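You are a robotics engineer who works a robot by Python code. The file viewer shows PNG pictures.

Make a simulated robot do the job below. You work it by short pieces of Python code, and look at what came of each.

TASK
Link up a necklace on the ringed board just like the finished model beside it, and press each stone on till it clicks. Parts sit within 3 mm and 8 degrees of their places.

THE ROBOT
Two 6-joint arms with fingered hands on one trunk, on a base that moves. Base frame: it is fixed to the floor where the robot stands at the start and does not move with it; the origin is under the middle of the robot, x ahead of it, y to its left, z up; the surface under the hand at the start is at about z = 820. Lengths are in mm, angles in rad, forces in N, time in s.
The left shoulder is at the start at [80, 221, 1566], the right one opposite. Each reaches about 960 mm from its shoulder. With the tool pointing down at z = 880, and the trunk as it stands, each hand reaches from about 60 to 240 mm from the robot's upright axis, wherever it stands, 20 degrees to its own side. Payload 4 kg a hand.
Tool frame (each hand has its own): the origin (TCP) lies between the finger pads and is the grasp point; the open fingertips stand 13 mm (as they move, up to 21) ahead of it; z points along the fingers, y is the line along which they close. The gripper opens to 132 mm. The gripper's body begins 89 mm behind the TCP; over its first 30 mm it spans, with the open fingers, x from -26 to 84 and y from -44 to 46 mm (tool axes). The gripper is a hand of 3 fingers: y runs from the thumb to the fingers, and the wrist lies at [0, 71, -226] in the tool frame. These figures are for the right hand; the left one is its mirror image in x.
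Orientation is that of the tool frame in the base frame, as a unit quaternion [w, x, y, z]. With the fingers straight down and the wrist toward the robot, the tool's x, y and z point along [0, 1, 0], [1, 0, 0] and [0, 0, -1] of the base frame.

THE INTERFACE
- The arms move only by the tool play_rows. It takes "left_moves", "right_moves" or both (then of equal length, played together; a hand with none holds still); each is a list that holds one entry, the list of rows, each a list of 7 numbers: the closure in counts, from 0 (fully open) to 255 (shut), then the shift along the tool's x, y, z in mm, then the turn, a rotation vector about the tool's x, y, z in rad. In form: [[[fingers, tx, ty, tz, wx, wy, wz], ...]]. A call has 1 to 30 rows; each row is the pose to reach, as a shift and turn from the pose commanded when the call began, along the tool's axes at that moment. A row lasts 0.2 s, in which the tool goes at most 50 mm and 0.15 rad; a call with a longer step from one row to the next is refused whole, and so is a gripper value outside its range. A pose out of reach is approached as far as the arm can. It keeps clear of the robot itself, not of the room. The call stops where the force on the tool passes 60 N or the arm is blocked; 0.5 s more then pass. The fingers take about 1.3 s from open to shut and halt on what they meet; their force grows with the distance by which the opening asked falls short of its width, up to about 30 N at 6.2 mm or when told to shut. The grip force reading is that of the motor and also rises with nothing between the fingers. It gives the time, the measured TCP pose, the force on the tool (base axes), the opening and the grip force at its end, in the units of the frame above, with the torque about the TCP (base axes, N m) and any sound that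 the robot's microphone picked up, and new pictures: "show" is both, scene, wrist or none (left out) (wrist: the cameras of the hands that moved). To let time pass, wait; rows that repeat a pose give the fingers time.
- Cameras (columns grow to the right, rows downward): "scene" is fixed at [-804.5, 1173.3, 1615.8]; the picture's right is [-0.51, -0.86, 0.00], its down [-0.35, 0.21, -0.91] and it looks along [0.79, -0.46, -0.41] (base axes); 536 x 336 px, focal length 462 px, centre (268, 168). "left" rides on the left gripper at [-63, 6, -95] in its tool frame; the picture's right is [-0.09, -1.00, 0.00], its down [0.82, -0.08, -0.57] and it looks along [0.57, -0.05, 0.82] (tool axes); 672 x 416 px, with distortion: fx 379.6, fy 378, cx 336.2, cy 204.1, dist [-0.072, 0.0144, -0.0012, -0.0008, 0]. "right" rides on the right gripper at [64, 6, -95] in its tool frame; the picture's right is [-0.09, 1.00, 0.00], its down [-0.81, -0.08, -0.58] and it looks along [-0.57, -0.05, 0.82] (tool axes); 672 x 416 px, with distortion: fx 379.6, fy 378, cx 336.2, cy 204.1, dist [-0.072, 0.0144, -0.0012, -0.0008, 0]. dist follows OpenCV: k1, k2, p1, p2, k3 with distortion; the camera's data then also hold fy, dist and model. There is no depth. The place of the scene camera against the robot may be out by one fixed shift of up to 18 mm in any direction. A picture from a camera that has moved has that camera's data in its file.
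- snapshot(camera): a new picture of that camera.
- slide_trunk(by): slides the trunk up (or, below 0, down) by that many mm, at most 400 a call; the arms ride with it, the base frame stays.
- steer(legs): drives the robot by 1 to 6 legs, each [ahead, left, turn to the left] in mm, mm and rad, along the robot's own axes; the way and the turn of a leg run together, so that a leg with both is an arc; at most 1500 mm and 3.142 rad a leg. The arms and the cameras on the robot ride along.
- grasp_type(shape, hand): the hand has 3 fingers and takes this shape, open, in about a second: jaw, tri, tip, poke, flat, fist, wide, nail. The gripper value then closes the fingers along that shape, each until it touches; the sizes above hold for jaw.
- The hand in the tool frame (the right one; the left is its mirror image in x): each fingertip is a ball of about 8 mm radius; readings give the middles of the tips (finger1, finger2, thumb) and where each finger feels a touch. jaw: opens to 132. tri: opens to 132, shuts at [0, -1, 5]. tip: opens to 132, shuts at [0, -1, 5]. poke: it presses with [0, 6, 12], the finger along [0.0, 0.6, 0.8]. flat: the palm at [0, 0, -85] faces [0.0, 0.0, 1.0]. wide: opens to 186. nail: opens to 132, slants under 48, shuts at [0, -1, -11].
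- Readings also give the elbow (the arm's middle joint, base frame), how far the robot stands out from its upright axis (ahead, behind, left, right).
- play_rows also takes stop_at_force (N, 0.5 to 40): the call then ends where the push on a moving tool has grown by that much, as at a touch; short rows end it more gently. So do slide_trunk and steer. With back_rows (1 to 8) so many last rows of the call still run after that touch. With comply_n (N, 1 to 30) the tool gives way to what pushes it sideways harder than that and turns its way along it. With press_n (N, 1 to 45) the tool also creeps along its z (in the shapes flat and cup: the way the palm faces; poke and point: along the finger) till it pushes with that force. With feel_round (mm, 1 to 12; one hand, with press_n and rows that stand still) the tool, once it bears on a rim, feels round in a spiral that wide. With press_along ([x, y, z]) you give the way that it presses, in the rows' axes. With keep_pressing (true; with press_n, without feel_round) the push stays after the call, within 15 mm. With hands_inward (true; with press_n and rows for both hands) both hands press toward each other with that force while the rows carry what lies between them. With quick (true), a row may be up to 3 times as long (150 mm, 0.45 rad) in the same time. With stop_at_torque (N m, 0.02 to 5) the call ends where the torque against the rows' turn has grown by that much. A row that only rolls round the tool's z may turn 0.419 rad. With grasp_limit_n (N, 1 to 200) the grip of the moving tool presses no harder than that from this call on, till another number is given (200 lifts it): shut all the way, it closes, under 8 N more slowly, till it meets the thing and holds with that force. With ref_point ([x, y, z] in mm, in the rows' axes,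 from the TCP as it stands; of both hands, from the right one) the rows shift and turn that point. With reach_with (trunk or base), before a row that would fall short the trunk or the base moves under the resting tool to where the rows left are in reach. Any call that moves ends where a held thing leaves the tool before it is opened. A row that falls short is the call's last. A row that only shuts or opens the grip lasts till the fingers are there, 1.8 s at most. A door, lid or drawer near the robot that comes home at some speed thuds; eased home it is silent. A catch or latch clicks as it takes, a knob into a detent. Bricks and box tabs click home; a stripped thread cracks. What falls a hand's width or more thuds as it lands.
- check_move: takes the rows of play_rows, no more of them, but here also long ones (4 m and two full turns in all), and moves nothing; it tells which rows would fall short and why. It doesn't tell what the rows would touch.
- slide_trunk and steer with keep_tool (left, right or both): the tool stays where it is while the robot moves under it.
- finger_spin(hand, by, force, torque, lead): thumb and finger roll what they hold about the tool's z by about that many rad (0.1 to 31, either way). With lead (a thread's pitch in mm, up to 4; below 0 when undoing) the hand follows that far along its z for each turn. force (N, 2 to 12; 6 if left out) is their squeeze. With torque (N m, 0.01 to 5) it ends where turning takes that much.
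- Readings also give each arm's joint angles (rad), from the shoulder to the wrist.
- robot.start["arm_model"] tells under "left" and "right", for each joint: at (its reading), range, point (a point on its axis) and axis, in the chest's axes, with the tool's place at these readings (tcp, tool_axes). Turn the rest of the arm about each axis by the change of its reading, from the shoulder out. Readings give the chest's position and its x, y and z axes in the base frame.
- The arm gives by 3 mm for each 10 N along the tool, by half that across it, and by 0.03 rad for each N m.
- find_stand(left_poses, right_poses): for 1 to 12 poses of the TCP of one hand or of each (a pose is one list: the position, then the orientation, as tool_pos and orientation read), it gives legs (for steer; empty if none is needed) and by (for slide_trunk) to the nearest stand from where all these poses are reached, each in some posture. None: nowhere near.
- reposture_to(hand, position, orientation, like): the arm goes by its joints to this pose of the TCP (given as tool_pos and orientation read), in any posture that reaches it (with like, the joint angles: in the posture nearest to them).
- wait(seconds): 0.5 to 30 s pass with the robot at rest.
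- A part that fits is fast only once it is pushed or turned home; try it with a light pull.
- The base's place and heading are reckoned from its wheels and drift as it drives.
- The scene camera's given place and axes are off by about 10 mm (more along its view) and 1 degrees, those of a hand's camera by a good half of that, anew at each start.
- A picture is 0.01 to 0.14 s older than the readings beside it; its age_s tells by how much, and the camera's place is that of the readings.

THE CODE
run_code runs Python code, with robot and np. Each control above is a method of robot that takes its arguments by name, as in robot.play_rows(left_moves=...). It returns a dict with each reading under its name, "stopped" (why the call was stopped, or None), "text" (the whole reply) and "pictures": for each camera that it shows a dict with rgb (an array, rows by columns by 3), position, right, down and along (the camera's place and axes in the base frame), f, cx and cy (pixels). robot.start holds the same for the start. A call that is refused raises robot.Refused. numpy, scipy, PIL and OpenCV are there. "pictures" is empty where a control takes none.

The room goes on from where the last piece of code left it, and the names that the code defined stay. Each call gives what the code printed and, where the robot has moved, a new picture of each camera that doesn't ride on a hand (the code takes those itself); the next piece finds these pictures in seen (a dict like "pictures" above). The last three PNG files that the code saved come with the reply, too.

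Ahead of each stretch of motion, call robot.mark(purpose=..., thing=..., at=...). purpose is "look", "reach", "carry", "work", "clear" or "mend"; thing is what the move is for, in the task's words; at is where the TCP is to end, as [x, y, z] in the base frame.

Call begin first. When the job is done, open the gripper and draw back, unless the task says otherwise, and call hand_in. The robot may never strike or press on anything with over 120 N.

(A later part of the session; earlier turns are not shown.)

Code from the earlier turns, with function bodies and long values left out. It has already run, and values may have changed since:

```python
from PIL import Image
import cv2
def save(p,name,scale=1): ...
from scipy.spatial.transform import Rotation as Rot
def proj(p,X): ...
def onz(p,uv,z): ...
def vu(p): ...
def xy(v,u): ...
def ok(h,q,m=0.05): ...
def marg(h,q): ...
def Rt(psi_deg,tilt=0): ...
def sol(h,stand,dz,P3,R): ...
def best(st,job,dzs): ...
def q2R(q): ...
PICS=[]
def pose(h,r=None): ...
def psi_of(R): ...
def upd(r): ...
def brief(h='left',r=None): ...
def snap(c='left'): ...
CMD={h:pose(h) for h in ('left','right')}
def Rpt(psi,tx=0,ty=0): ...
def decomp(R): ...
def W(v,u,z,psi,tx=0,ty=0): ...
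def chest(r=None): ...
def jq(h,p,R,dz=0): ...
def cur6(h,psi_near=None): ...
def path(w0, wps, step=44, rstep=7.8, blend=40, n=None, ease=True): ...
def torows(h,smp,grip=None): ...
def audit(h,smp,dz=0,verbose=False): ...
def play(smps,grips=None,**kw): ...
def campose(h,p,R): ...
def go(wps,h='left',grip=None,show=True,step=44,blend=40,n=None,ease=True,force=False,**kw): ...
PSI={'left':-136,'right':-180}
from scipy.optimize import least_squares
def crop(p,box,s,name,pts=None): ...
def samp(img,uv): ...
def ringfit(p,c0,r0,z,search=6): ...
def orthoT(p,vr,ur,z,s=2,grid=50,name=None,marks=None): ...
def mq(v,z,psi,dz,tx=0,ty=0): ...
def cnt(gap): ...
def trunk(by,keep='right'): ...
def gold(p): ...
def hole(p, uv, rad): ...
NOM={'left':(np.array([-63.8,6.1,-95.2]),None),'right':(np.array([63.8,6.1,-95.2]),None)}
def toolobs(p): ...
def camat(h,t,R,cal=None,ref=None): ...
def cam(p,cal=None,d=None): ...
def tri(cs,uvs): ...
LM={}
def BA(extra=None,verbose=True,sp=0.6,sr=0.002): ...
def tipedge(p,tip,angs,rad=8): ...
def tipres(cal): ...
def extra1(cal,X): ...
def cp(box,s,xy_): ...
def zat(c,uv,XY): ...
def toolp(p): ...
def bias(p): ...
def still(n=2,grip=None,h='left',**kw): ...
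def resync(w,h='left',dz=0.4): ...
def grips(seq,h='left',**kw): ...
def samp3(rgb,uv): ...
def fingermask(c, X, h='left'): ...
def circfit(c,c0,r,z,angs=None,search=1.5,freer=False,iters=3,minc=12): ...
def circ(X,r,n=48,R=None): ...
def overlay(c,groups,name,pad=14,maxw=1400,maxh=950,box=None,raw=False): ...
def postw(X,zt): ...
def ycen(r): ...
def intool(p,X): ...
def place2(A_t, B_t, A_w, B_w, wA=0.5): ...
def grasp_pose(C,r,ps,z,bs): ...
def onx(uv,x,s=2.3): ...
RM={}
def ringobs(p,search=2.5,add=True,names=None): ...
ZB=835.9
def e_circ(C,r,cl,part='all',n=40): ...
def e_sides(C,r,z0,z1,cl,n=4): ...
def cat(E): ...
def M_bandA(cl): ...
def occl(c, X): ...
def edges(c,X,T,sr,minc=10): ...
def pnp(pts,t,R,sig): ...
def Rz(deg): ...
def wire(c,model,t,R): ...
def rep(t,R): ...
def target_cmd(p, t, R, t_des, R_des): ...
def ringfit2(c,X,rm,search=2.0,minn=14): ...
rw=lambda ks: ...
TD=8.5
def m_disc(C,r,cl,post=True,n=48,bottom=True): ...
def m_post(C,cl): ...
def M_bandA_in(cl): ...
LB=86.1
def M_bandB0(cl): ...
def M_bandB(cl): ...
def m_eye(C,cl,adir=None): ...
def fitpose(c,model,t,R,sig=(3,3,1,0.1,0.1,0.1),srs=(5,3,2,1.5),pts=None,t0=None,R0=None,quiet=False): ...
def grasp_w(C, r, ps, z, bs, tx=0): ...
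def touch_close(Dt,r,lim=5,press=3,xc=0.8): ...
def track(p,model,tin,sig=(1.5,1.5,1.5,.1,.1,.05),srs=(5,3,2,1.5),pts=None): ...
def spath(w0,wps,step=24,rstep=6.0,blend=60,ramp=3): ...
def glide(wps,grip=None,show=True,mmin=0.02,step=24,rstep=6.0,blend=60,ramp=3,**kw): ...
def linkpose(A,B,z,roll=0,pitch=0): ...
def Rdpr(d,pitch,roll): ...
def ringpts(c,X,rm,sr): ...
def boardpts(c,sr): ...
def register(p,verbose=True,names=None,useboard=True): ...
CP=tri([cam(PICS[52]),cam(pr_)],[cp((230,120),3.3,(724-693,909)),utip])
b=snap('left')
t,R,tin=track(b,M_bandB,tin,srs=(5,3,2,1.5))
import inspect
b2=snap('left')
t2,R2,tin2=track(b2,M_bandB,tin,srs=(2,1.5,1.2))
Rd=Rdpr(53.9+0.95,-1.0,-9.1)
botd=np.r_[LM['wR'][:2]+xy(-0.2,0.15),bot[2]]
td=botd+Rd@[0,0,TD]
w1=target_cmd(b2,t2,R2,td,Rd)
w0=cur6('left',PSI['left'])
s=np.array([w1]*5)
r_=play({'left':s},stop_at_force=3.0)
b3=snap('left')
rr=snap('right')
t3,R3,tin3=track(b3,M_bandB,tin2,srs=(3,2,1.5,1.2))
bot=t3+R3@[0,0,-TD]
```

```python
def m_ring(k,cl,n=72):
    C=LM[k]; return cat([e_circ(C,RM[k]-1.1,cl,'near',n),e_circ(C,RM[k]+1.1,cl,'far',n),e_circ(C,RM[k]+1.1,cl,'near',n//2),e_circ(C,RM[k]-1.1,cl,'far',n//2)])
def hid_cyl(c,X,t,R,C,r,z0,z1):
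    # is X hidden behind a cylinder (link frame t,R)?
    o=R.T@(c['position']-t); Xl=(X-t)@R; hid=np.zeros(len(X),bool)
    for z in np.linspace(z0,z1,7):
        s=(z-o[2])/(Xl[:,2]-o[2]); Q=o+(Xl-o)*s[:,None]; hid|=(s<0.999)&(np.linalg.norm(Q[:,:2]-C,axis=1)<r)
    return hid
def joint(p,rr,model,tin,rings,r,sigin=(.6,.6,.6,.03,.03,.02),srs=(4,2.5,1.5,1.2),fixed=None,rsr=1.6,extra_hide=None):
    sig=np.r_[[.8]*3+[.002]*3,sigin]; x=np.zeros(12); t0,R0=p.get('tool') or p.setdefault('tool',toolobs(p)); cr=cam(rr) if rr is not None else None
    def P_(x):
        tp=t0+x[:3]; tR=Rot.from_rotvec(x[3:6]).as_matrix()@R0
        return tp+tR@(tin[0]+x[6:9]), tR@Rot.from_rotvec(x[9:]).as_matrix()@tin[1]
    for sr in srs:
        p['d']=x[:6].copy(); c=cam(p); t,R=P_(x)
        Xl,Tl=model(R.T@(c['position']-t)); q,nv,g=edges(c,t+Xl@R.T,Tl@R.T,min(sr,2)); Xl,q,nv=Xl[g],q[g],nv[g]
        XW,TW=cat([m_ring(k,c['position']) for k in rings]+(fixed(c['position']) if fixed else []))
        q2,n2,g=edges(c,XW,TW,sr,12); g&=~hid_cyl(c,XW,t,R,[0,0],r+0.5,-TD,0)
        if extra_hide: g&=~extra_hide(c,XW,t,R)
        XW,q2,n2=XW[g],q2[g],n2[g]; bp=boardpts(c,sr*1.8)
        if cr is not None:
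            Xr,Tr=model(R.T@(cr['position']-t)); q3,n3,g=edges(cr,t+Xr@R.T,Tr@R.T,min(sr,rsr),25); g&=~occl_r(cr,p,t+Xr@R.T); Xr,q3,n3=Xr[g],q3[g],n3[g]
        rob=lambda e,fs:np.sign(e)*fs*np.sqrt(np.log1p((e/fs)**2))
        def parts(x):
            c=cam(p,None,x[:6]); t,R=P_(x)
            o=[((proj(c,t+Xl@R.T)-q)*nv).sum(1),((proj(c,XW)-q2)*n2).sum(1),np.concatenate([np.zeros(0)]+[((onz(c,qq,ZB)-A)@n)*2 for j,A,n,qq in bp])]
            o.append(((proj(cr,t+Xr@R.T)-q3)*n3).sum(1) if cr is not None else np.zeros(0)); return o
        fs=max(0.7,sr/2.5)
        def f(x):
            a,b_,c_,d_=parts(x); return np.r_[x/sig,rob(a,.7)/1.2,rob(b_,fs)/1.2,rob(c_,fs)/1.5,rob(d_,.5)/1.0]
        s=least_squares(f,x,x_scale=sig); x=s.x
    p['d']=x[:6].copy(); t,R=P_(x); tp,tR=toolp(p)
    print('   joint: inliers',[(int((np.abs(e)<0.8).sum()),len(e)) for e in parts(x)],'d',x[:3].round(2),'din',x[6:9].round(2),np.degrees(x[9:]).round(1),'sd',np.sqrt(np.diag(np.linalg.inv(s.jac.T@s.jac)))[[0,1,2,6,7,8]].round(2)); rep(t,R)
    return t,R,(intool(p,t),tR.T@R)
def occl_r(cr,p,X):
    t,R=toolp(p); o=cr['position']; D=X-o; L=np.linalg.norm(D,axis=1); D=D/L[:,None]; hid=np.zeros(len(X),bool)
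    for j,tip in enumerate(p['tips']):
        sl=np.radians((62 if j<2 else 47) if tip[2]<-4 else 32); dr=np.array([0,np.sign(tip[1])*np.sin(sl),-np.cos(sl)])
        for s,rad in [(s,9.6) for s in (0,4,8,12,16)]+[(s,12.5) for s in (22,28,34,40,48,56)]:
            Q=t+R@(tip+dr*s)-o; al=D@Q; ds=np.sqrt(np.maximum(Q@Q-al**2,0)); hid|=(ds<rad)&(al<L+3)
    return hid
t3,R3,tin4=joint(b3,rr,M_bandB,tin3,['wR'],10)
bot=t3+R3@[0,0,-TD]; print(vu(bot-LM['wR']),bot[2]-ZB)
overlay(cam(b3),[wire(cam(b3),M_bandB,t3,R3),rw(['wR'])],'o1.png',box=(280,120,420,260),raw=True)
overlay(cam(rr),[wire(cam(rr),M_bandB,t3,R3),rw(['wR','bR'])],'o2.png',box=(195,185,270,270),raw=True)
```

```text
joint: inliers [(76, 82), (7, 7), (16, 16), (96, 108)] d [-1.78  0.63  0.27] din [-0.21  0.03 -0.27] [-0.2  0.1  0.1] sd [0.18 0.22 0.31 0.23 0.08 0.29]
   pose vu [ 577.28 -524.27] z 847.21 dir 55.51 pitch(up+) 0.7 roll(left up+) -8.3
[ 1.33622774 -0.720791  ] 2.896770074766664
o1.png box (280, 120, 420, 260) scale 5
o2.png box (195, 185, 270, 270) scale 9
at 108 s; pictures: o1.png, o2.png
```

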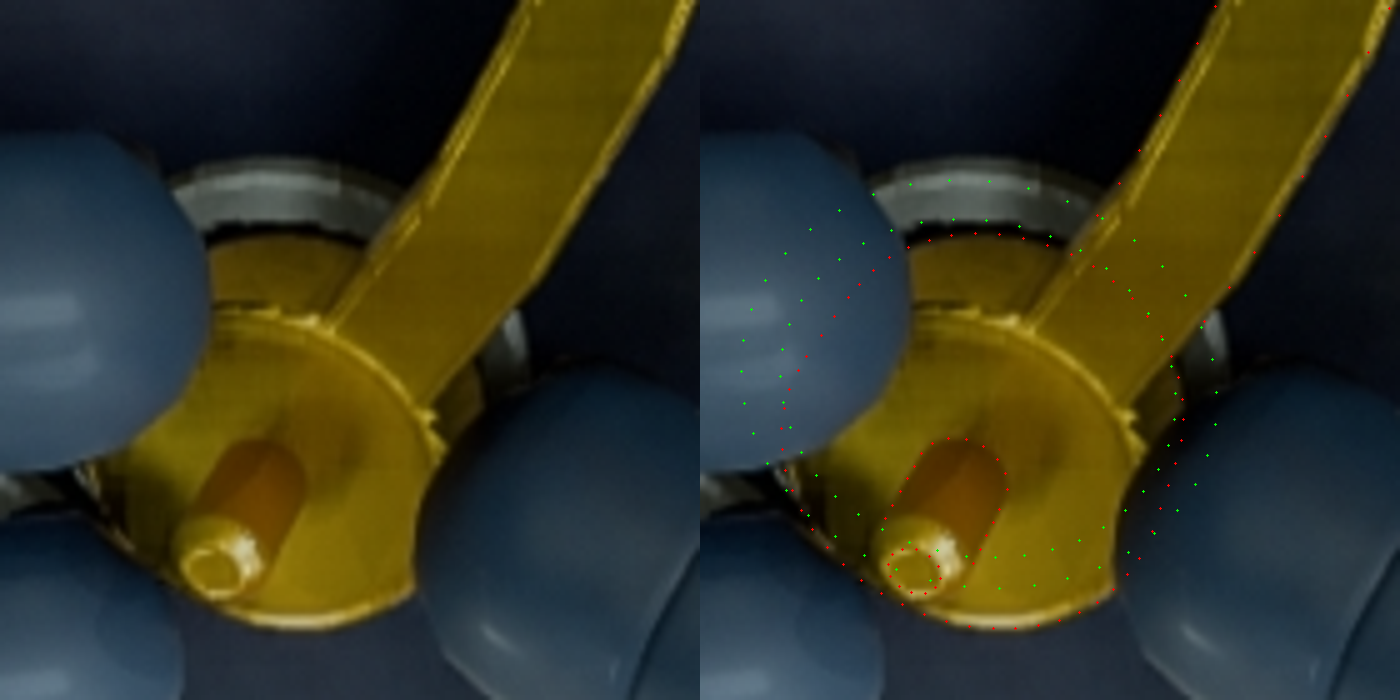

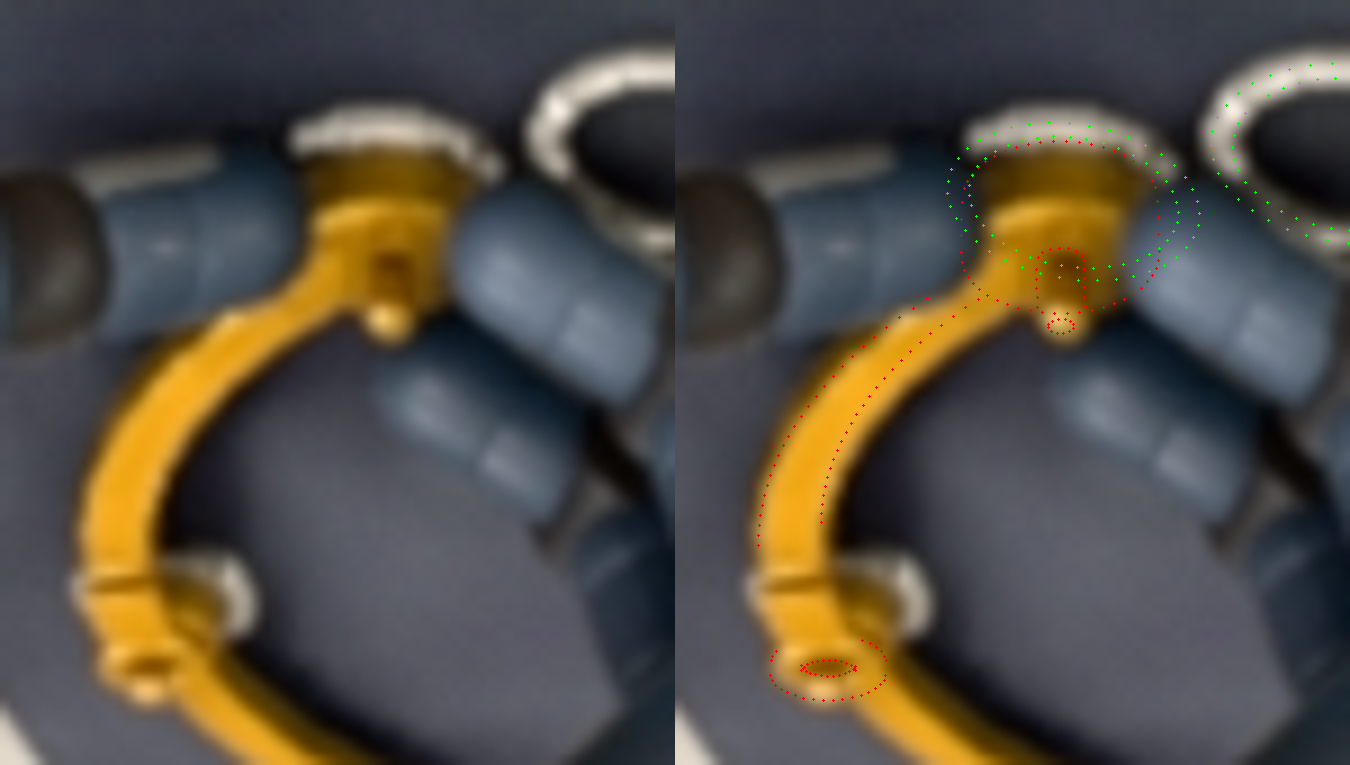

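```python
print('bias b2',bias(b2),'b3',bias(b3))
w1=cur6('left',PSI['left']); w1[:2]+=xy(-0.75,0.42); w1[2]-=0.4; w1[3]-=0.5
s=np.array([w1]*2)
r_=play({'left':s},stop_at_force=3.0); PSI['left']=w1[3]; brief()
if r_['stopped']: resync(w1,dz=0.4)
b4=snap('left'); rr=snap('right'); register(rr,useboard=False)
t4,R4,tin5=joint(b4,rr,M_bandB,tin4,['wR'],10); print(bias(b4))
bot=t4+R4@[0,0,-TD]; print(vu(bot-LM['wR']),bot[2]-ZB)
overlay(cam(b4),[wire(cam(b4),M_bandB,t4,R4),rw(['wR'])],'o1.png',box=(280,120,420,260),raw=True)
overlay(cam(rr),[wire(cam(rr),M_bandB,t4,R4),rw(['wR','bR'])],'o2.png',box=(195,185,270,270),raw=True)
```

```text
bias b2 (array([-1.4851134 ,  0.04213301, -0.59743358]), array([0.05666367, 0.11589364, 0.00457806])) b3 (array([ 0.25744222,  0.50134632, -0.50424733]), array([ 0.14758512,  0.03704389, -0.07409288]))
left t=109.4 pos [780.6 -22.9 837.4] vu [ 577.9 -525.3] psi -213.9 zax [-0.13   0.028 -0.991] F [2.5, -0.3, 0.9] gap 12.1 gf 5.1 stopped None
   >> left_touch: [[-7.0, 8.1, -3.4], [7.1, 8.4, -3.8], [0.9, -10.4, -7.2]]
reg 72 {'pend': 70, 'cen': 63, 'yL': 58, 'tL': 53, 'bL': 46, 'yR': 83, 'tR': 90, 'bR': 78, 'wR': 28, 'clasp': 20} {} d [ 0.44 -0.51  1.58] [-0.0012 -0.0019 -0.0001] med 0.12
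   joint: inliers [(74, 82), (8, 11), (17, 17), (96, 115)] d [-1.31  0.76 -0.26] din [-0.08 -0.28 -0.11] [-0.9 -0.1 -0.3] sd [0.17 0.21 0.31 0.23 0.07 0.29]
   pose vu [ 577.07 -523.76] z 847.00 dir 55.32 pitch(up+) 0.8 roll(left up+) -7.5
(array([ 0.3335498 ,  0.79479409, -0.38731764]), array([ 0.12143029,  0.08252682, -0.06074612]))
[ 1.0211887  -0.13788803] 2.6721662396793135
o1.png box (280, 120, 420, 260) scale 5
o2.png box (195, 185, 270, 270) scale 9
at 109 s; pictures: scene, o1.png, o2.png
```

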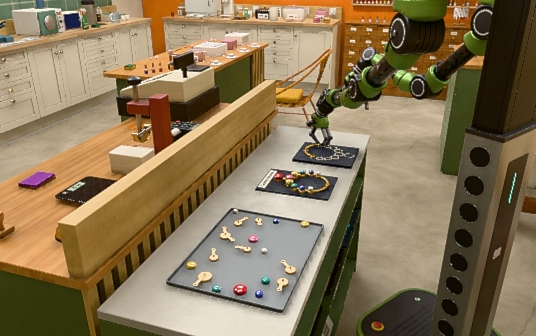

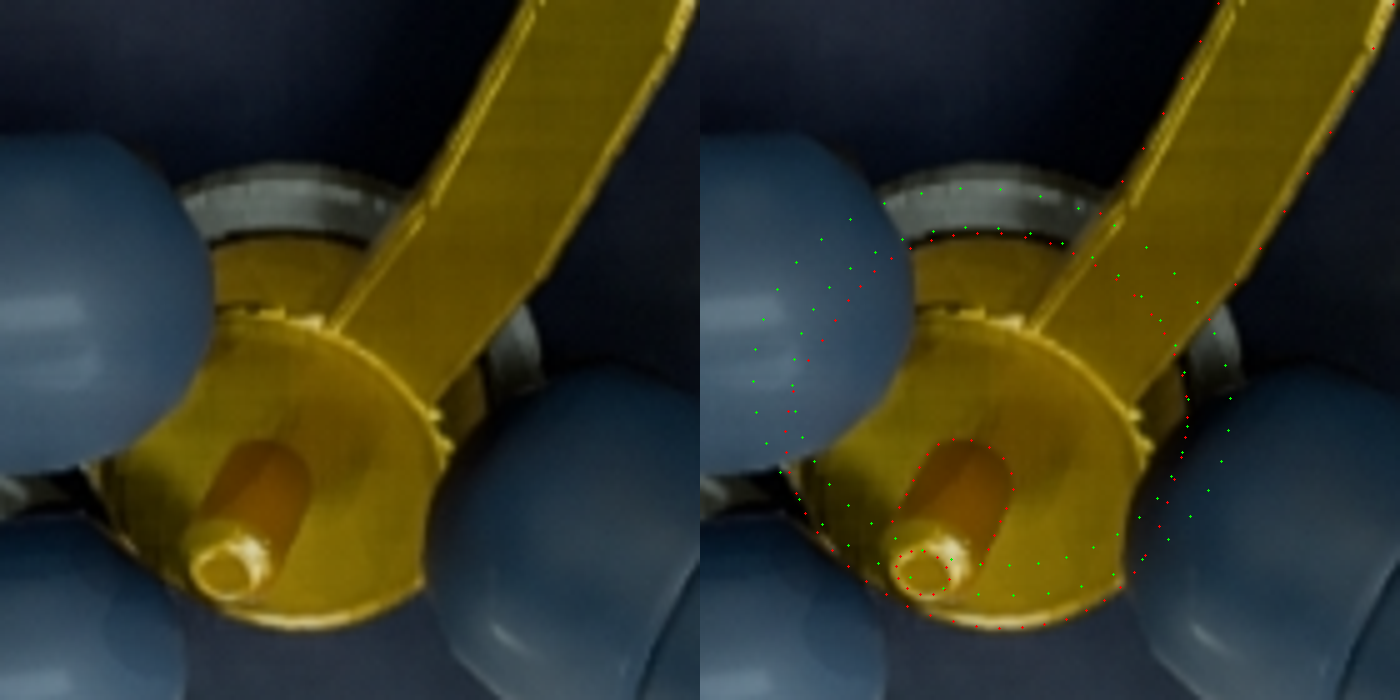

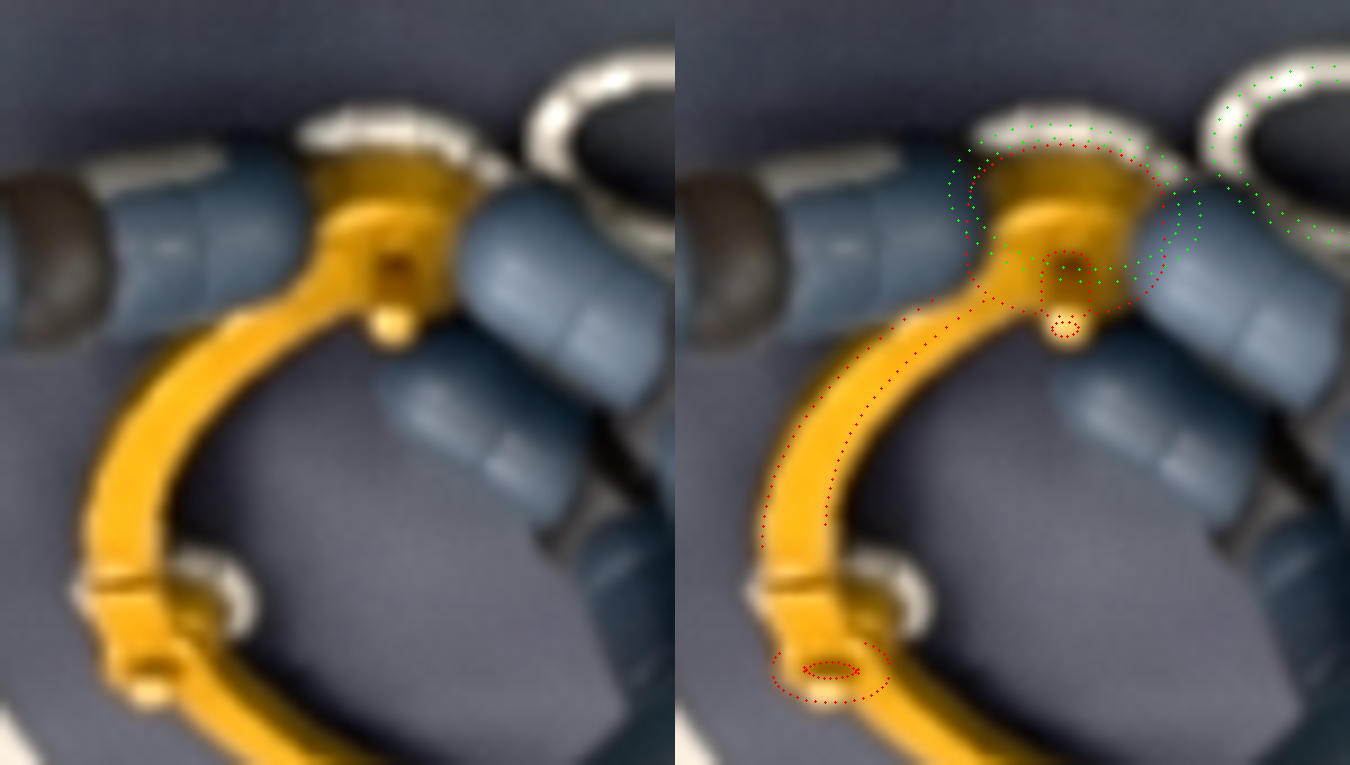

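```python
robot.mark(purpose='clear',thing='second band',at=[float(x) for x in CMD['left'][0]])
r_=grips([cnt(13),cnt(18),cnt(27)],grasp_limit_n=20); brief(); print(r_['left_fingertips'])
b5=snap('left'); rr=snap('right'); register(rr,useboard=False)
tt,RR=linkpose(LM['wR'],CP,ZB); tp,tR=toolp(b5)
t5,R5,_=joint(b5,rr,M_bandB,(intool(b5,tt),tR.T@RR),['wR'],10,sigin=(1.5,1.5,1.5,.1,.05,.03)); print(bias(b5))
bot=t5+R5@[0,0,-TD]; print(vu(bot-LM['wR']),bot[2]-ZB)
overlay(cam(b5),[wire(cam(b5),M_bandB,t5,R5),rw(['wR'])],'o1.png',box=(280,120,420,260),raw=True)
overlay(cam(rr),[wire(cam(rr),M_bandB,t5,R5),rw(['wR','bR'])],'o2.png',box=(195,185,270,270),raw=True)
```

```text
left t=110.7 pos [780.3 -24.2 838.4] vu [ 576.8 -526. ] psi -213.9 zax [-0.13   0.028 -0.991] F [-0.4, -0.2, 2.3] gap 30.1 gf 0.0 stopped None
   >> left_touch: [-, -, [5.5, -24.2, -1.6]]
[[-11.9, 20.5, -10.9], [12.1, 21.0, -11.7], [-0.4, -25.1, -13.5]]
reg 74 {'pend': 70, 'cen': 62, 'yL': 64, 'tL': 56, 'bL': 29, 'yR': 83, 'tR': 90, 'bR': 75, 'wR': 55, 'clasp': 16} {} d [ 0.49 -0.03  1.21] [-0.0016 -0.0011  0.0008] med 0.12
   joint: inliers [(21, 25), (11, 13), (0, 0), (119, 146)] d [-0.47  0.45  0.48] din [-0.77  0.31 -0.77] [2.4 1.1 0.3] sd [0.12 0.31 0.45 0.31 0.1  0.43]
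   pose vu [ 577.2  -522.78] z 845.72 dir 55.37 pitch(up+) -1.2 roll(left up+) -2.4
(array([ 1.24890643, -0.25157762,  0.85304253]), array([ 0.15673787,  0.10358745, -0.05672638]))
[0.37919856 1.03504893] 1.3283126798019111
o1.png box (280, 120, 420, 260) scale 5
o2.png box (195, 185, 270, 270) scale 9
at 111 s; pictures: scene, o1.png, o2.png
```

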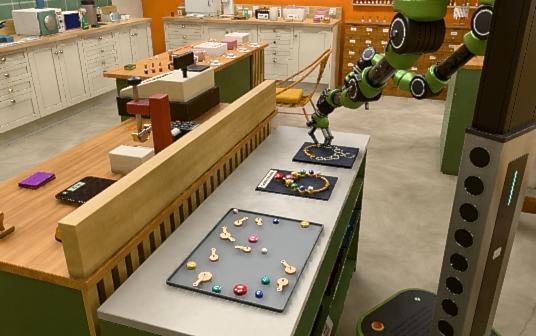

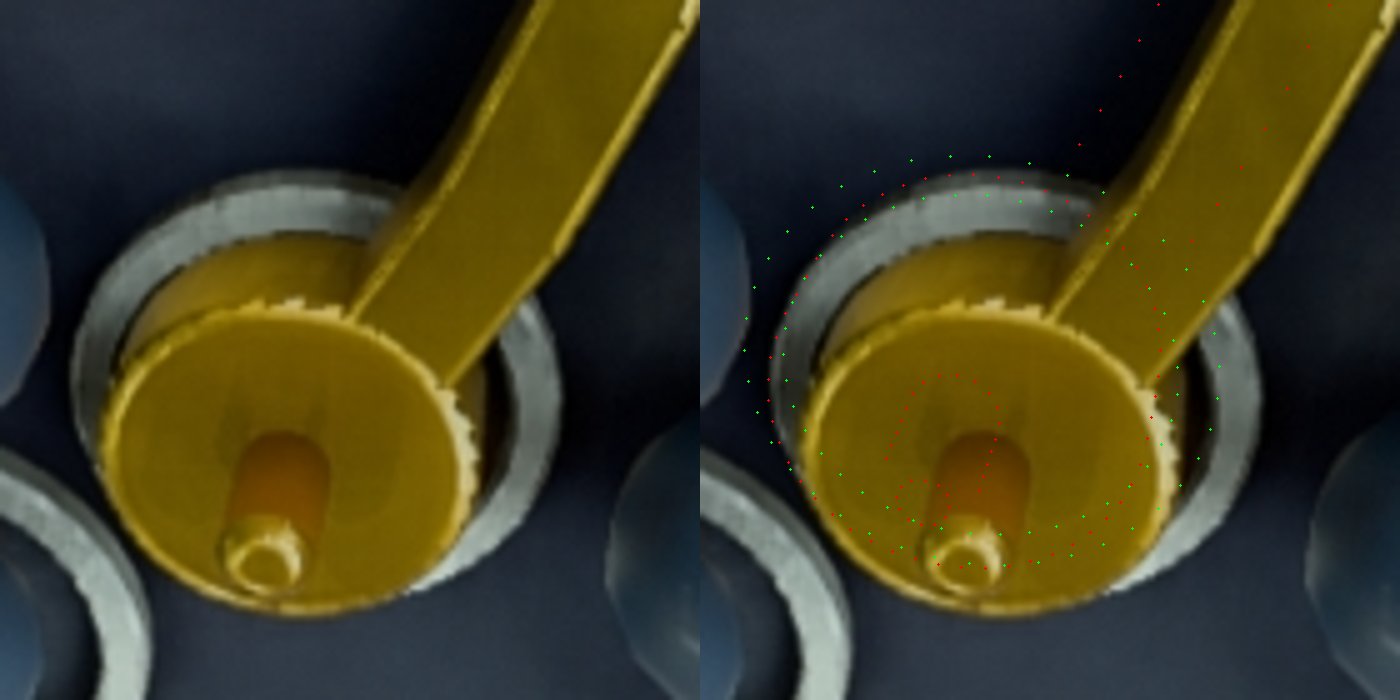

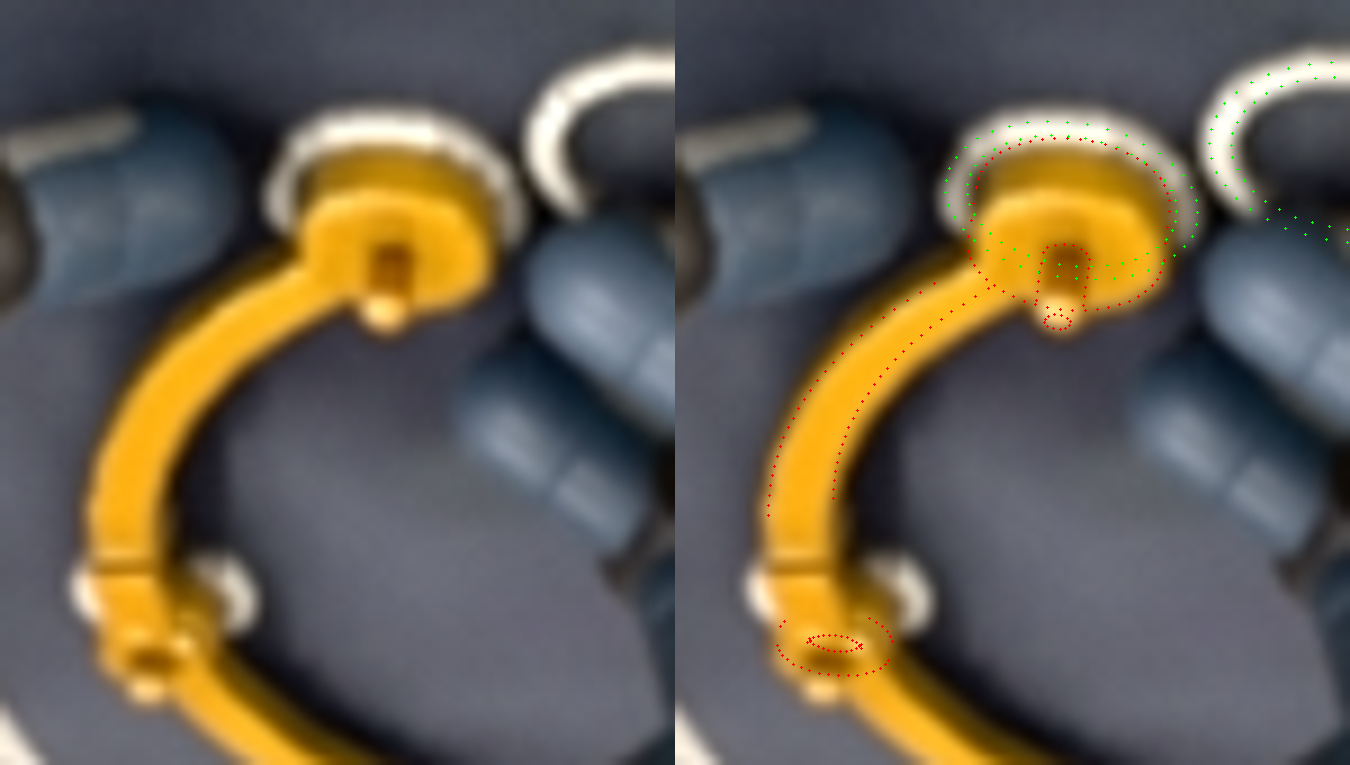

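```python
b5['tool']=(b5['cmd'][0]+[0.3,0.8,0.2],b5['tool'][1]); register(b5)
t5,R5,_=joint(b5,rr,M_bandB,(intool(b5,tt),toolp(b5)[1].T@RR),['wR','bR'],10,sigin=(1.5,1.5,1.5,.1,.05,.03)); print(bias(b5))
bot=t5+R5@[0,0,-TD]; print(vu(bot-LM['wR']),bot[2]-ZB)
overlay(cam(b5),[wire(cam(b5),M_bandB,t5,R5),rw(['wR'])],'o1.png',box=(280,120,420,260),raw=True)
for p in PICS:
    if p['cam']=='left' and 'd' in p and np.abs(p['d']).sum()>0:
        tp,tR=toolp(p); c0,Rc0=NOM['left']; t2_=p['position']-tR@c0
        print(p['id'],vu(tp).round(),'psi %.0f'%decomp(tR)[0],'true-cmd',(tp-p['cmd'][0]).round(1),'read-true',(p['tp']-tp).round(1),'cam-true',(t2_-tp).round(1))
```

```text
reg 73 {'bR': 36, 'wR': 33} {1: 20} d [-1.45 -0.49 -0.76] [ 0.0001  0.0005 -0.0002] med 0.05
   joint: inliers [(48, 69), (66, 79), (20, 20), (97, 130)] d [-1.09 -0.37 -0.96] din [0.42 0.37 0.4 ] [ 3.3 -0.7 -0.3] sd [0.07 0.19 0.26 0.25 0.09 0.29]
   pose vu [ 576.79 -524.4 ] z 843.83 dir 55.78 pitch(up+) 0.7 roll(left up+) -3.4
(array([-0.79029239,  0.42602417, -0.76468655]), array([ 0.17256034,  0.11023898, -0.06314286]))
[ 0.24581311 -0.4331378 ] -0.5586867194492697
o1.png box (280, 120, 420, 260) scale 5
5 [ 424. -346.] psi -136 true-cmd [ 0.1 -1.7 -1. ] read-true [-0.1 -0.   0.6] cam-true [-0.4  0.1 -0.4]
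7 [ 473. -166.] psi -122 true-cmd [-0.8 -2.  -0.5] read-true [ 0.2  0.3 -0.6] cam-true [-0.3 -0.2  0.8]
8 [448. 289.] psi -95 true-cmd [-0.7 -2.3 -0.2] read-true [ 0.1  0.1 -0.4] cam-true [-0.5 -0.   0.4]
9 [495. 262.] psi -109 true-cmd [ 0.6 -2.2 -1.3] read-true [-0.3 -0.2 -0.6] cam-true [0.3 0.2 0.6]
10 [495. 262.] psi -109 true-cmd [ 0.5 -2.  -0.5] read-true [ 0.2 -0.1  0.1] cam-true [ 0.1 -0.1  0. ]
39 [ 576. -381.] psi -134 true-cmd [-0.3 -0.2  0.1] read-true [ 0.3  0.2 -0.1] cam-true [ 0.4 -0.4  0.3]
41 [ 573. -361.] psi -137 true-cmd [-0.7 -0.5  1.1] read-true [ 0.6 -0.1 -0.5] cam-true [ 1.8 -0.5  0.1]
44 [ 573. -360.] psi -137 true-cmd [-1.1  0.1 -1.2] read-true [ 0.   0.7 -1.3] cam-true [1.  0.3 0.3]
46 [ 578. -384.] psi -131 true-cmd [-0.8 -1.2 -1.7] read-true [ 0.5 -0.3  0.2] cam-true [-0.1 -0.2 -0.3]
48 [ 580. -383.] psi -131 true-cmd [-0.1 -1.1 -1.3] read-true [-0.  -0.6  0.1] cam-true [ 0.5 -0.5 -0.3]
50 [ 579. -383.] psi -131 true-cmd [-0.4 -1.3 -1.2] read-true [0.3 0.6 0.2] cam-true [-0.4  0.1 -1.5]
52 [ 583. -377.] psi -131 true-cmd [ 0.2 -1.5 -2. ] read-true [ 0.5 -0.7  0.1] cam-true [1.  0.2 0.2]
61 [ 576. -522.] psi -213 true-cmd [-1.4 -0.8 -1.5] read-true [ 1.3 -0.2 -0.4] cam-true [ 2.  -1.2  0.3]
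63 [ 578. -525.] psi -213 true-cmd [ 0.3 -0.8 -1.8] read-true [ 1.7 -0.2  0.7] cam-true [-0.3 -1.7  1. ]
65 [ 574. -523.] psi -215 true-cmd [-1.5  0.  -0.6] read-true [1.8 0.5 0.8] cam-true [ 2.4 -1.2  0.2]
67 [ 574. -523.] psi -215 true-cmd [-1.5  0.  -0.6] read-true [1.8 0.5 0.8] cam-true [ 2.4 -1.2  0.2]
69 [ 577. -525.] psi -214 true-cmd [ 0.3  0.5 -0.5] read-true [ 2.3 -0.5 -0.5] cam-true [ 1.2 -0.8 -0.1]
71 [ 577. -524.] psi -214 true-cmd [ 0.3  0.8 -0.4] read-true [ 1.6 -0.2  0.2] cam-true [ 1.  -1.3  0.3]
73 [ 576. -524.] psi -214 true-cmd [-0.8  0.4 -0.8] read-true [ 2.4 -1.1  1.6] cam-true [ 2.6 -1.1  0.7]
at 111 s; pictures: o1.png
```

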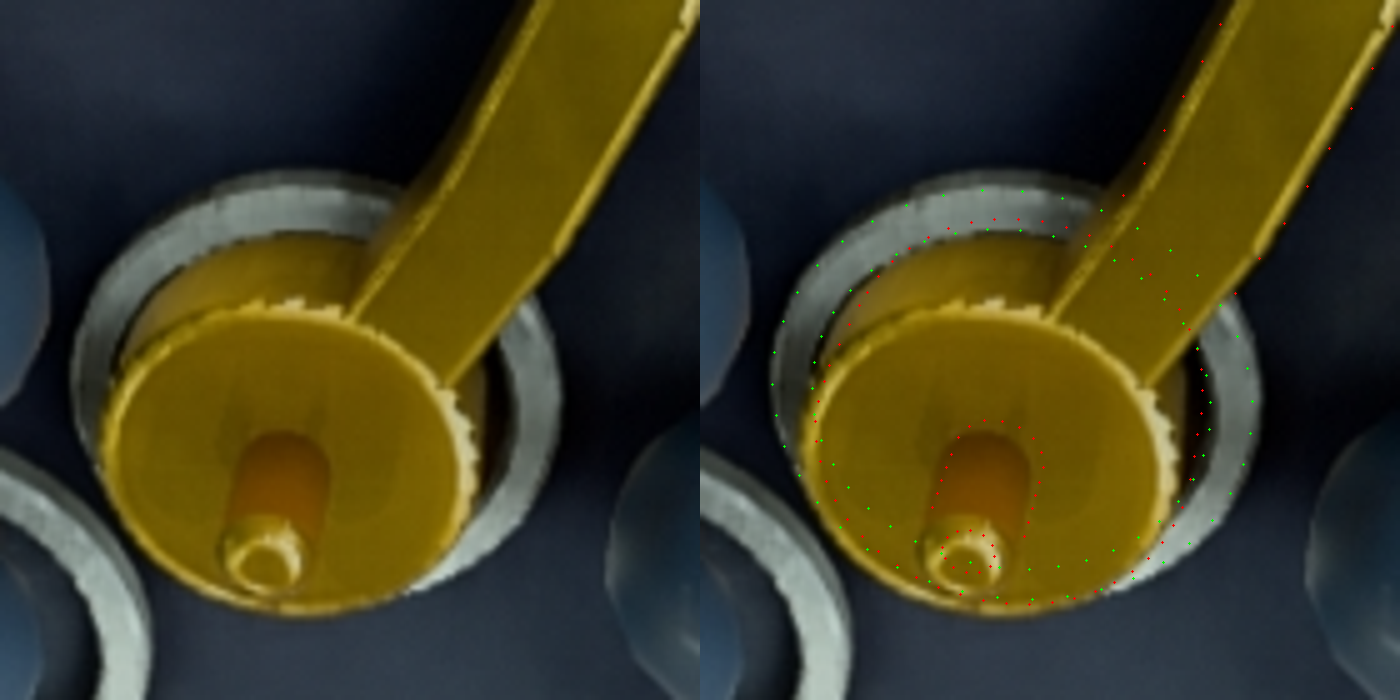

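```python
best=None
c=cam(b5)
for dv in (-1,0,1):
  for du in (-1,0,1):
    tt,RR=linkpose(LM['wR']+np.r_[xy(dv*.7,du*.7),0],CP,ZB)
    M=lambda cl:cat(m_disc([0,0],10,cl,bottom=False))
    t_,R_=fitpose(c,M,tt,RR,sig=(1,1,1,.06,.06,.001),srs=(2,1.5,1.2),quiet=True)
    X,T=M(R_.T@(c['position']-t_)); q,nv,g=edges(c,t_+X@R_.T,T@R_.T,1.2); e=((proj(c,t_+X@R_.T)-q)*nv).sum(1); sc=(g&(np.abs(e)<0.5)).sum()
    if best is None or sc>best[0]: best=(sc,len(g),t_,R_)
print(best[:2]); rep(*best[2:]); PW={'wR':best[2].copy()}
dirof=lambda a,b:float(np.degrees(np.arctan2(*(vu(LM[b])-vu(LM[a]))[::-1])))
PREV={'bL':'wL','bR':'wR','tL':'bL','tR':'bR','yL':'tL','yR':'tR','cen':'yL','pend':'cen'}
for k in PREV: print(k,round(dirof(k,PREV[k]),1),round(np.linalg.norm(LM[k]-LM[PREV[k]]),2))
print('J7 at the places (margin), by psi')
for nm,P,z in [('bL',vu(LM['bL']),842),('bR',vu(LM['bR']),842),('cen',vu(LM['cen']),842),('l2',(615,184),827),('l3',(589,352),827),('l1',(670,222),827),('l4',(665,421),827),('l5',(442,463),827),('l6',(440,406),827),('c',(680,305),827),('p',(650,505),827)]:
    print(nm,' '.join('%d:%.1f(%.2f)'%(ps,*mq(P,z,ps,0)[::-1]) for ps in range(-180,180,20)))
```

```text
(np.int64(56), 83)
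   pose vu [ 576.01 -524.44] z 844.38 dir 55.23 pitch(up+) 0.2 roll(left up+) -0.5
bL -7.4 30.97
bR 8.1 30.89
tL 18.0 33.88
tR -16.9 33.73
yL 45.2 36.82
yR -44.4 36.77
cen 74.9 39.89
pend 0.5 43.82
J7 at the places (margin), by psi
bL -180:-2.1(0.52) -160:-1.8(0.48) -140:-1.5(0.35) -120:-1.2(0.17) -100:-0.9(0.03) -80:-0.6(-0.07) -60:-0.2(-0.11) -40:0.1(-0.12) -20:0.5(-0.08) 0:0.8(0.01) 20:1.2(0.14) 40:1.5(0.31) 60:1.7(0.47) 80:2.1(0.52) 100:2.4(0.55) 120:2.9(0.14) 140:-2.9(0.05) 160:-2.5(0.50)
bR -180:-1.8(0.15) -160:0.0(-9.00) -140:0.0(-9.00) -120:0.0(-9.00) -100:0.0(-9.00) -80:0.0(-9.00) -60:0.0(-9.00) -40:0.0(-9.00) -20:0.0(-9.00) 0:0.0(-9.00) 20:0.0(-9.00) 40:0.0(-9.00) 60:1.7(0.10) 80:2.1(0.21) 100:2.5(0.27) 120:3.1(-0.06) 140:-2.7(0.28) 160:-2.2(0.24)
cen -180:-1.9(0.46) -160:-1.6(0.40) -140:-1.3(0.29) -120:-1.0(0.14) -100:-0.7(0.04) -80:-0.4(-0.01) -60:-0.0(-0.02) -40:0.3(-0.02) -20:0.7(0.03) 0:1.0(0.12) 20:1.3(0.27) 40:1.6(0.39) 60:1.9(0.45) 80:2.2(0.50) 100:2.6(0.36) 120:3.1(-0.11) 140:-2.7(0.31) 160:-2.3(0.50)
l2 -180:2.6(0.39) -160:3.1(-0.08) -140:-2.7(0.28) -120:-2.3(0.64) -100:-2.0(0.61) -80:-1.7(0.41) -60:-1.4(0.21) -40:-1.1(0.03) -20:-0.8(-0.12) 0:-0.4(-0.21) 20:-0.0(-0.25) 40:0.3(-0.22) 60:0.7(-0.14) 80:1.0(-0.01) 100:1.3(0.16) 120:1.6(0.36) 140:1.9(0.57) 160:2.2(0.64)
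l3 -180:2.2(0.49) -160:2.6(0.36) -140:3.1(-0.12) -120:-2.7(0.32) -100:-2.3(0.52) -80:-1.9(0.48) -60:-1.6(0.43) -40:-1.3(0.28) -20:-1.0(0.12) 0:-0.7(0.01) 20:-0.4(-0.05) 40:-0.0(-0.07) 60:0.3(-0.05) 80:0.7(0.00) 100:1.0(0.11) 120:1.3(0.27) 140:1.6(0.42) 160:1.9(0.46)
l1 -180:2.6(0.43) -160:3.0(-0.04) -140:-2.8(0.25) -120:-2.3(0.53) -100:-2.0(0.49) -80:-1.7(0.44) -60:-1.4(0.30) -40:-1.1(0.14) -20:-0.8(0.02) 0:-0.4(-0.05) 20:-0.1(-0.08) 40:0.3(-0.07) 60:0.6(-0.01) 80:0.9(0.09) 100:1.3(0.24) 120:1.5(0.42) 140:1.8(0.47) 160:2.2(0.52)
l4 -180:2.1(0.26) -160:2.6(0.31) -140:3.1(-0.11) -120:-2.6(0.31) -100:-2.2(0.27) -80:-1.8(0.19) -60:-1.4(0.03) -40:0.0(-9.00) -20:0.0(-9.00) 0:0.0(-9.00) 20:0.0(-9.00) 40:0.0(-9.00) 60:0.0(-9.00) 80:0.0(-9.00) 100:0.0(-9.00) 120:0.0(-9.00) 140:1.3(-0.02) 160:1.8(0.17)
l5 -180:1.9(0.10) -160:2.2(0.13) -140:2.6(0.17) -120:3.1(-0.11) -100:-2.7(0.28) -80:-2.3(0.32) -60:-1.9(0.35) -40:-1.6(0.37) -20:-1.3(0.28) 0:-1.0(0.12) 20:-0.7(-0.00) 40:-0.4(-0.07) 60:-0.0(-0.09) 80:0.3(-0.08) 100:0.7(-0.01) 120:1.0(0.10) 140:1.3(0.10) 160:1.6(0.09)
l6 -180:2.0(0.14) -160:2.3(0.18) -140:2.7(0.23) -120:-3.1(-0.09) -100:-2.6(0.35) -80:-2.2(0.40) -60:-1.9(0.43) -40:-1.6(0.38) -20:-1.3(0.18) 0:-1.0(0.01) 20:-0.7(-0.12) 40:-0.3(-0.20) 60:0.0(-0.23) 80:0.4(-0.19) 100:0.8(-0.10) 120:1.1(0.04) 140:1.4(0.14) 160:1.7(0.13)
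c -180:2.4(0.44) -160:2.9(0.14) -140:-2.9(0.08) -120:-2.5(0.45) -100:-2.1(0.41) -80:-1.7(0.35) -60:-1.4(0.27) -40:-1.1(0.17) -20:-0.8(0.03) 0:0.0(-9.00) 20:0.0(-9.00) 40:0.0(-9.00) 60:0.0(-9.00) 80:0.7(-0.01) 100:1.1(0.16) 120:1.4(0.26) 140:1.7(0.34) 160:2.0(0.40)
p -180:0.0(-9.00) -160:2.3(0.07) -140:2.9(0.10) -120:-2.7(0.12) -100:-2.2(0.04) -80:0.0(-9.00) -60:0.0(-9.00) -40:0.0(-9.00) -20:0.0(-9.00) 0:0.0(-9.00) 20:0.0(-9.00) 40:0.0(-9.00) 60:0.0(-9.00) 80:0.0(-9.00) 100:0.0(-9.00) 120:0.0(-9.00) 140:0.0(-9.00) 160:0.0(-9.00)
at 111 s; pictures: none, as the robot has not moved
```

```python
print([(p['id'],p['cam'],vu(p['tp']).round().tolist(),round(float(p['tp'][2]))) for p in PICS if p['cam']=='left'])
c8=cam(PICS[8]); orthoT(c8,(390,760),(120,590),834,s=2.6,name='tray.png')
Image.fromarray(cv2.resize(PICS[8]['rgb'],None,fx=2,fy=2,interpolation=cv2.INTER_CUBIC)).save('t8.png')
Image.fromarray(cv2.resize(b5['rgb'],None,fx=2,fy=2,interpolation=cv2.INTER_CUBIC)).save('b5.png')
```

```text
[(1, 'left', [697.0, -306.0], 1035), (3, 'left', [745.0, -334.0], 1037), (5, 'left', [424.0, -346.0], 950), (7, 'left', [474.0, -166.0], 914), (8, 'left', [448.0, 289.0], 989), (9, 'left', [495.0, 262.0], 1008), (10, 'left', [495.0, 262.0], 870), (11, 'left', [496.0, 267.0], 846), (12, 'left', [497.0, 269.0], 840), (13, 'left', [497.0, 267.0], 840), (14, 'left', [496.0, 267.0], 867), (15, 'left', [496.0, 266.0], 841), (16, 'left', [497.0, 268.0], 842), (17, 'left', [464.0, 273.0], 839), (18, 'left', [464.0, 272.0], 839), (19, 'left', [464.0, 271.0], 840), (20, 'left', [464.0, 273.0], 858), (21, 'left', [523.0, 103.0], 898), (23, 'left', [523.0, 103.0], 897), (24, 'left', [545.0, 106.0], 862), (25, 'left', [511.0, 103.0], 844), (26, 'left', [513.0, 101.0], 834), (27, 'left', [514.0,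 101.0], 835), (28, 'left', [513.0, 100.0], 844), (29, 'left', [513.0, 100.0], 844), (30, 'left', [514.0, 84.0], 855), (31, 'left', [512.0, 84.0], 857), (32, 'left', [514.0, 94.0], 831), (33, 'left', [514.0, 93.0], 818), (34, 'left', [514.0, 94.0], 818), (35, 'left', [514.0, 94.0], 831), (36, 'left', [534.0, 20.0], 837), (37, 'left', [576.0, -381.0], 863), (39, 'left', [576.0, -381.0], 863), (41, 'left', [573.0, -362.0], 847), (42, 'left', [574.0, -362.0], 837), (43, 'left', [573.0, -362.0], 837), (44, 'left', [574.0, -360.0], 846), (46, 'left', [578.0, -384.0], 845), (48, 'left', [579.0, -384.0], 839), (50, 'left', [579.0, -383.0], 839), (52, 'left', [583.0, -377.0], 838), (54, 'left', [561.0, 432.0], 850), (55, 'left', [605.0, 452.0], 833), (56, 'left', [606.0, 452.0], 823), (57, 'left', [606.0, 451.0], 841), (58, 'left', [659.0, 29.0], 864), (59, 'left', [579.0, -523.0], 851), (61, 'left', [577.0, -523.0], 848), (63, 'left', [579.0, -526.0], 842), (65, 'left', [576.0, -524.0], 842), (67, 'left', [576.0, -524.0], 842), (69, 'left', [579.0, -527.0], 837), (71, 'left', [578.0, -525.0], 837), (73, 'left', [577.0, -526.0], 838)]
at 111 s; pictures: tray.png, t8.png, b5.png
```

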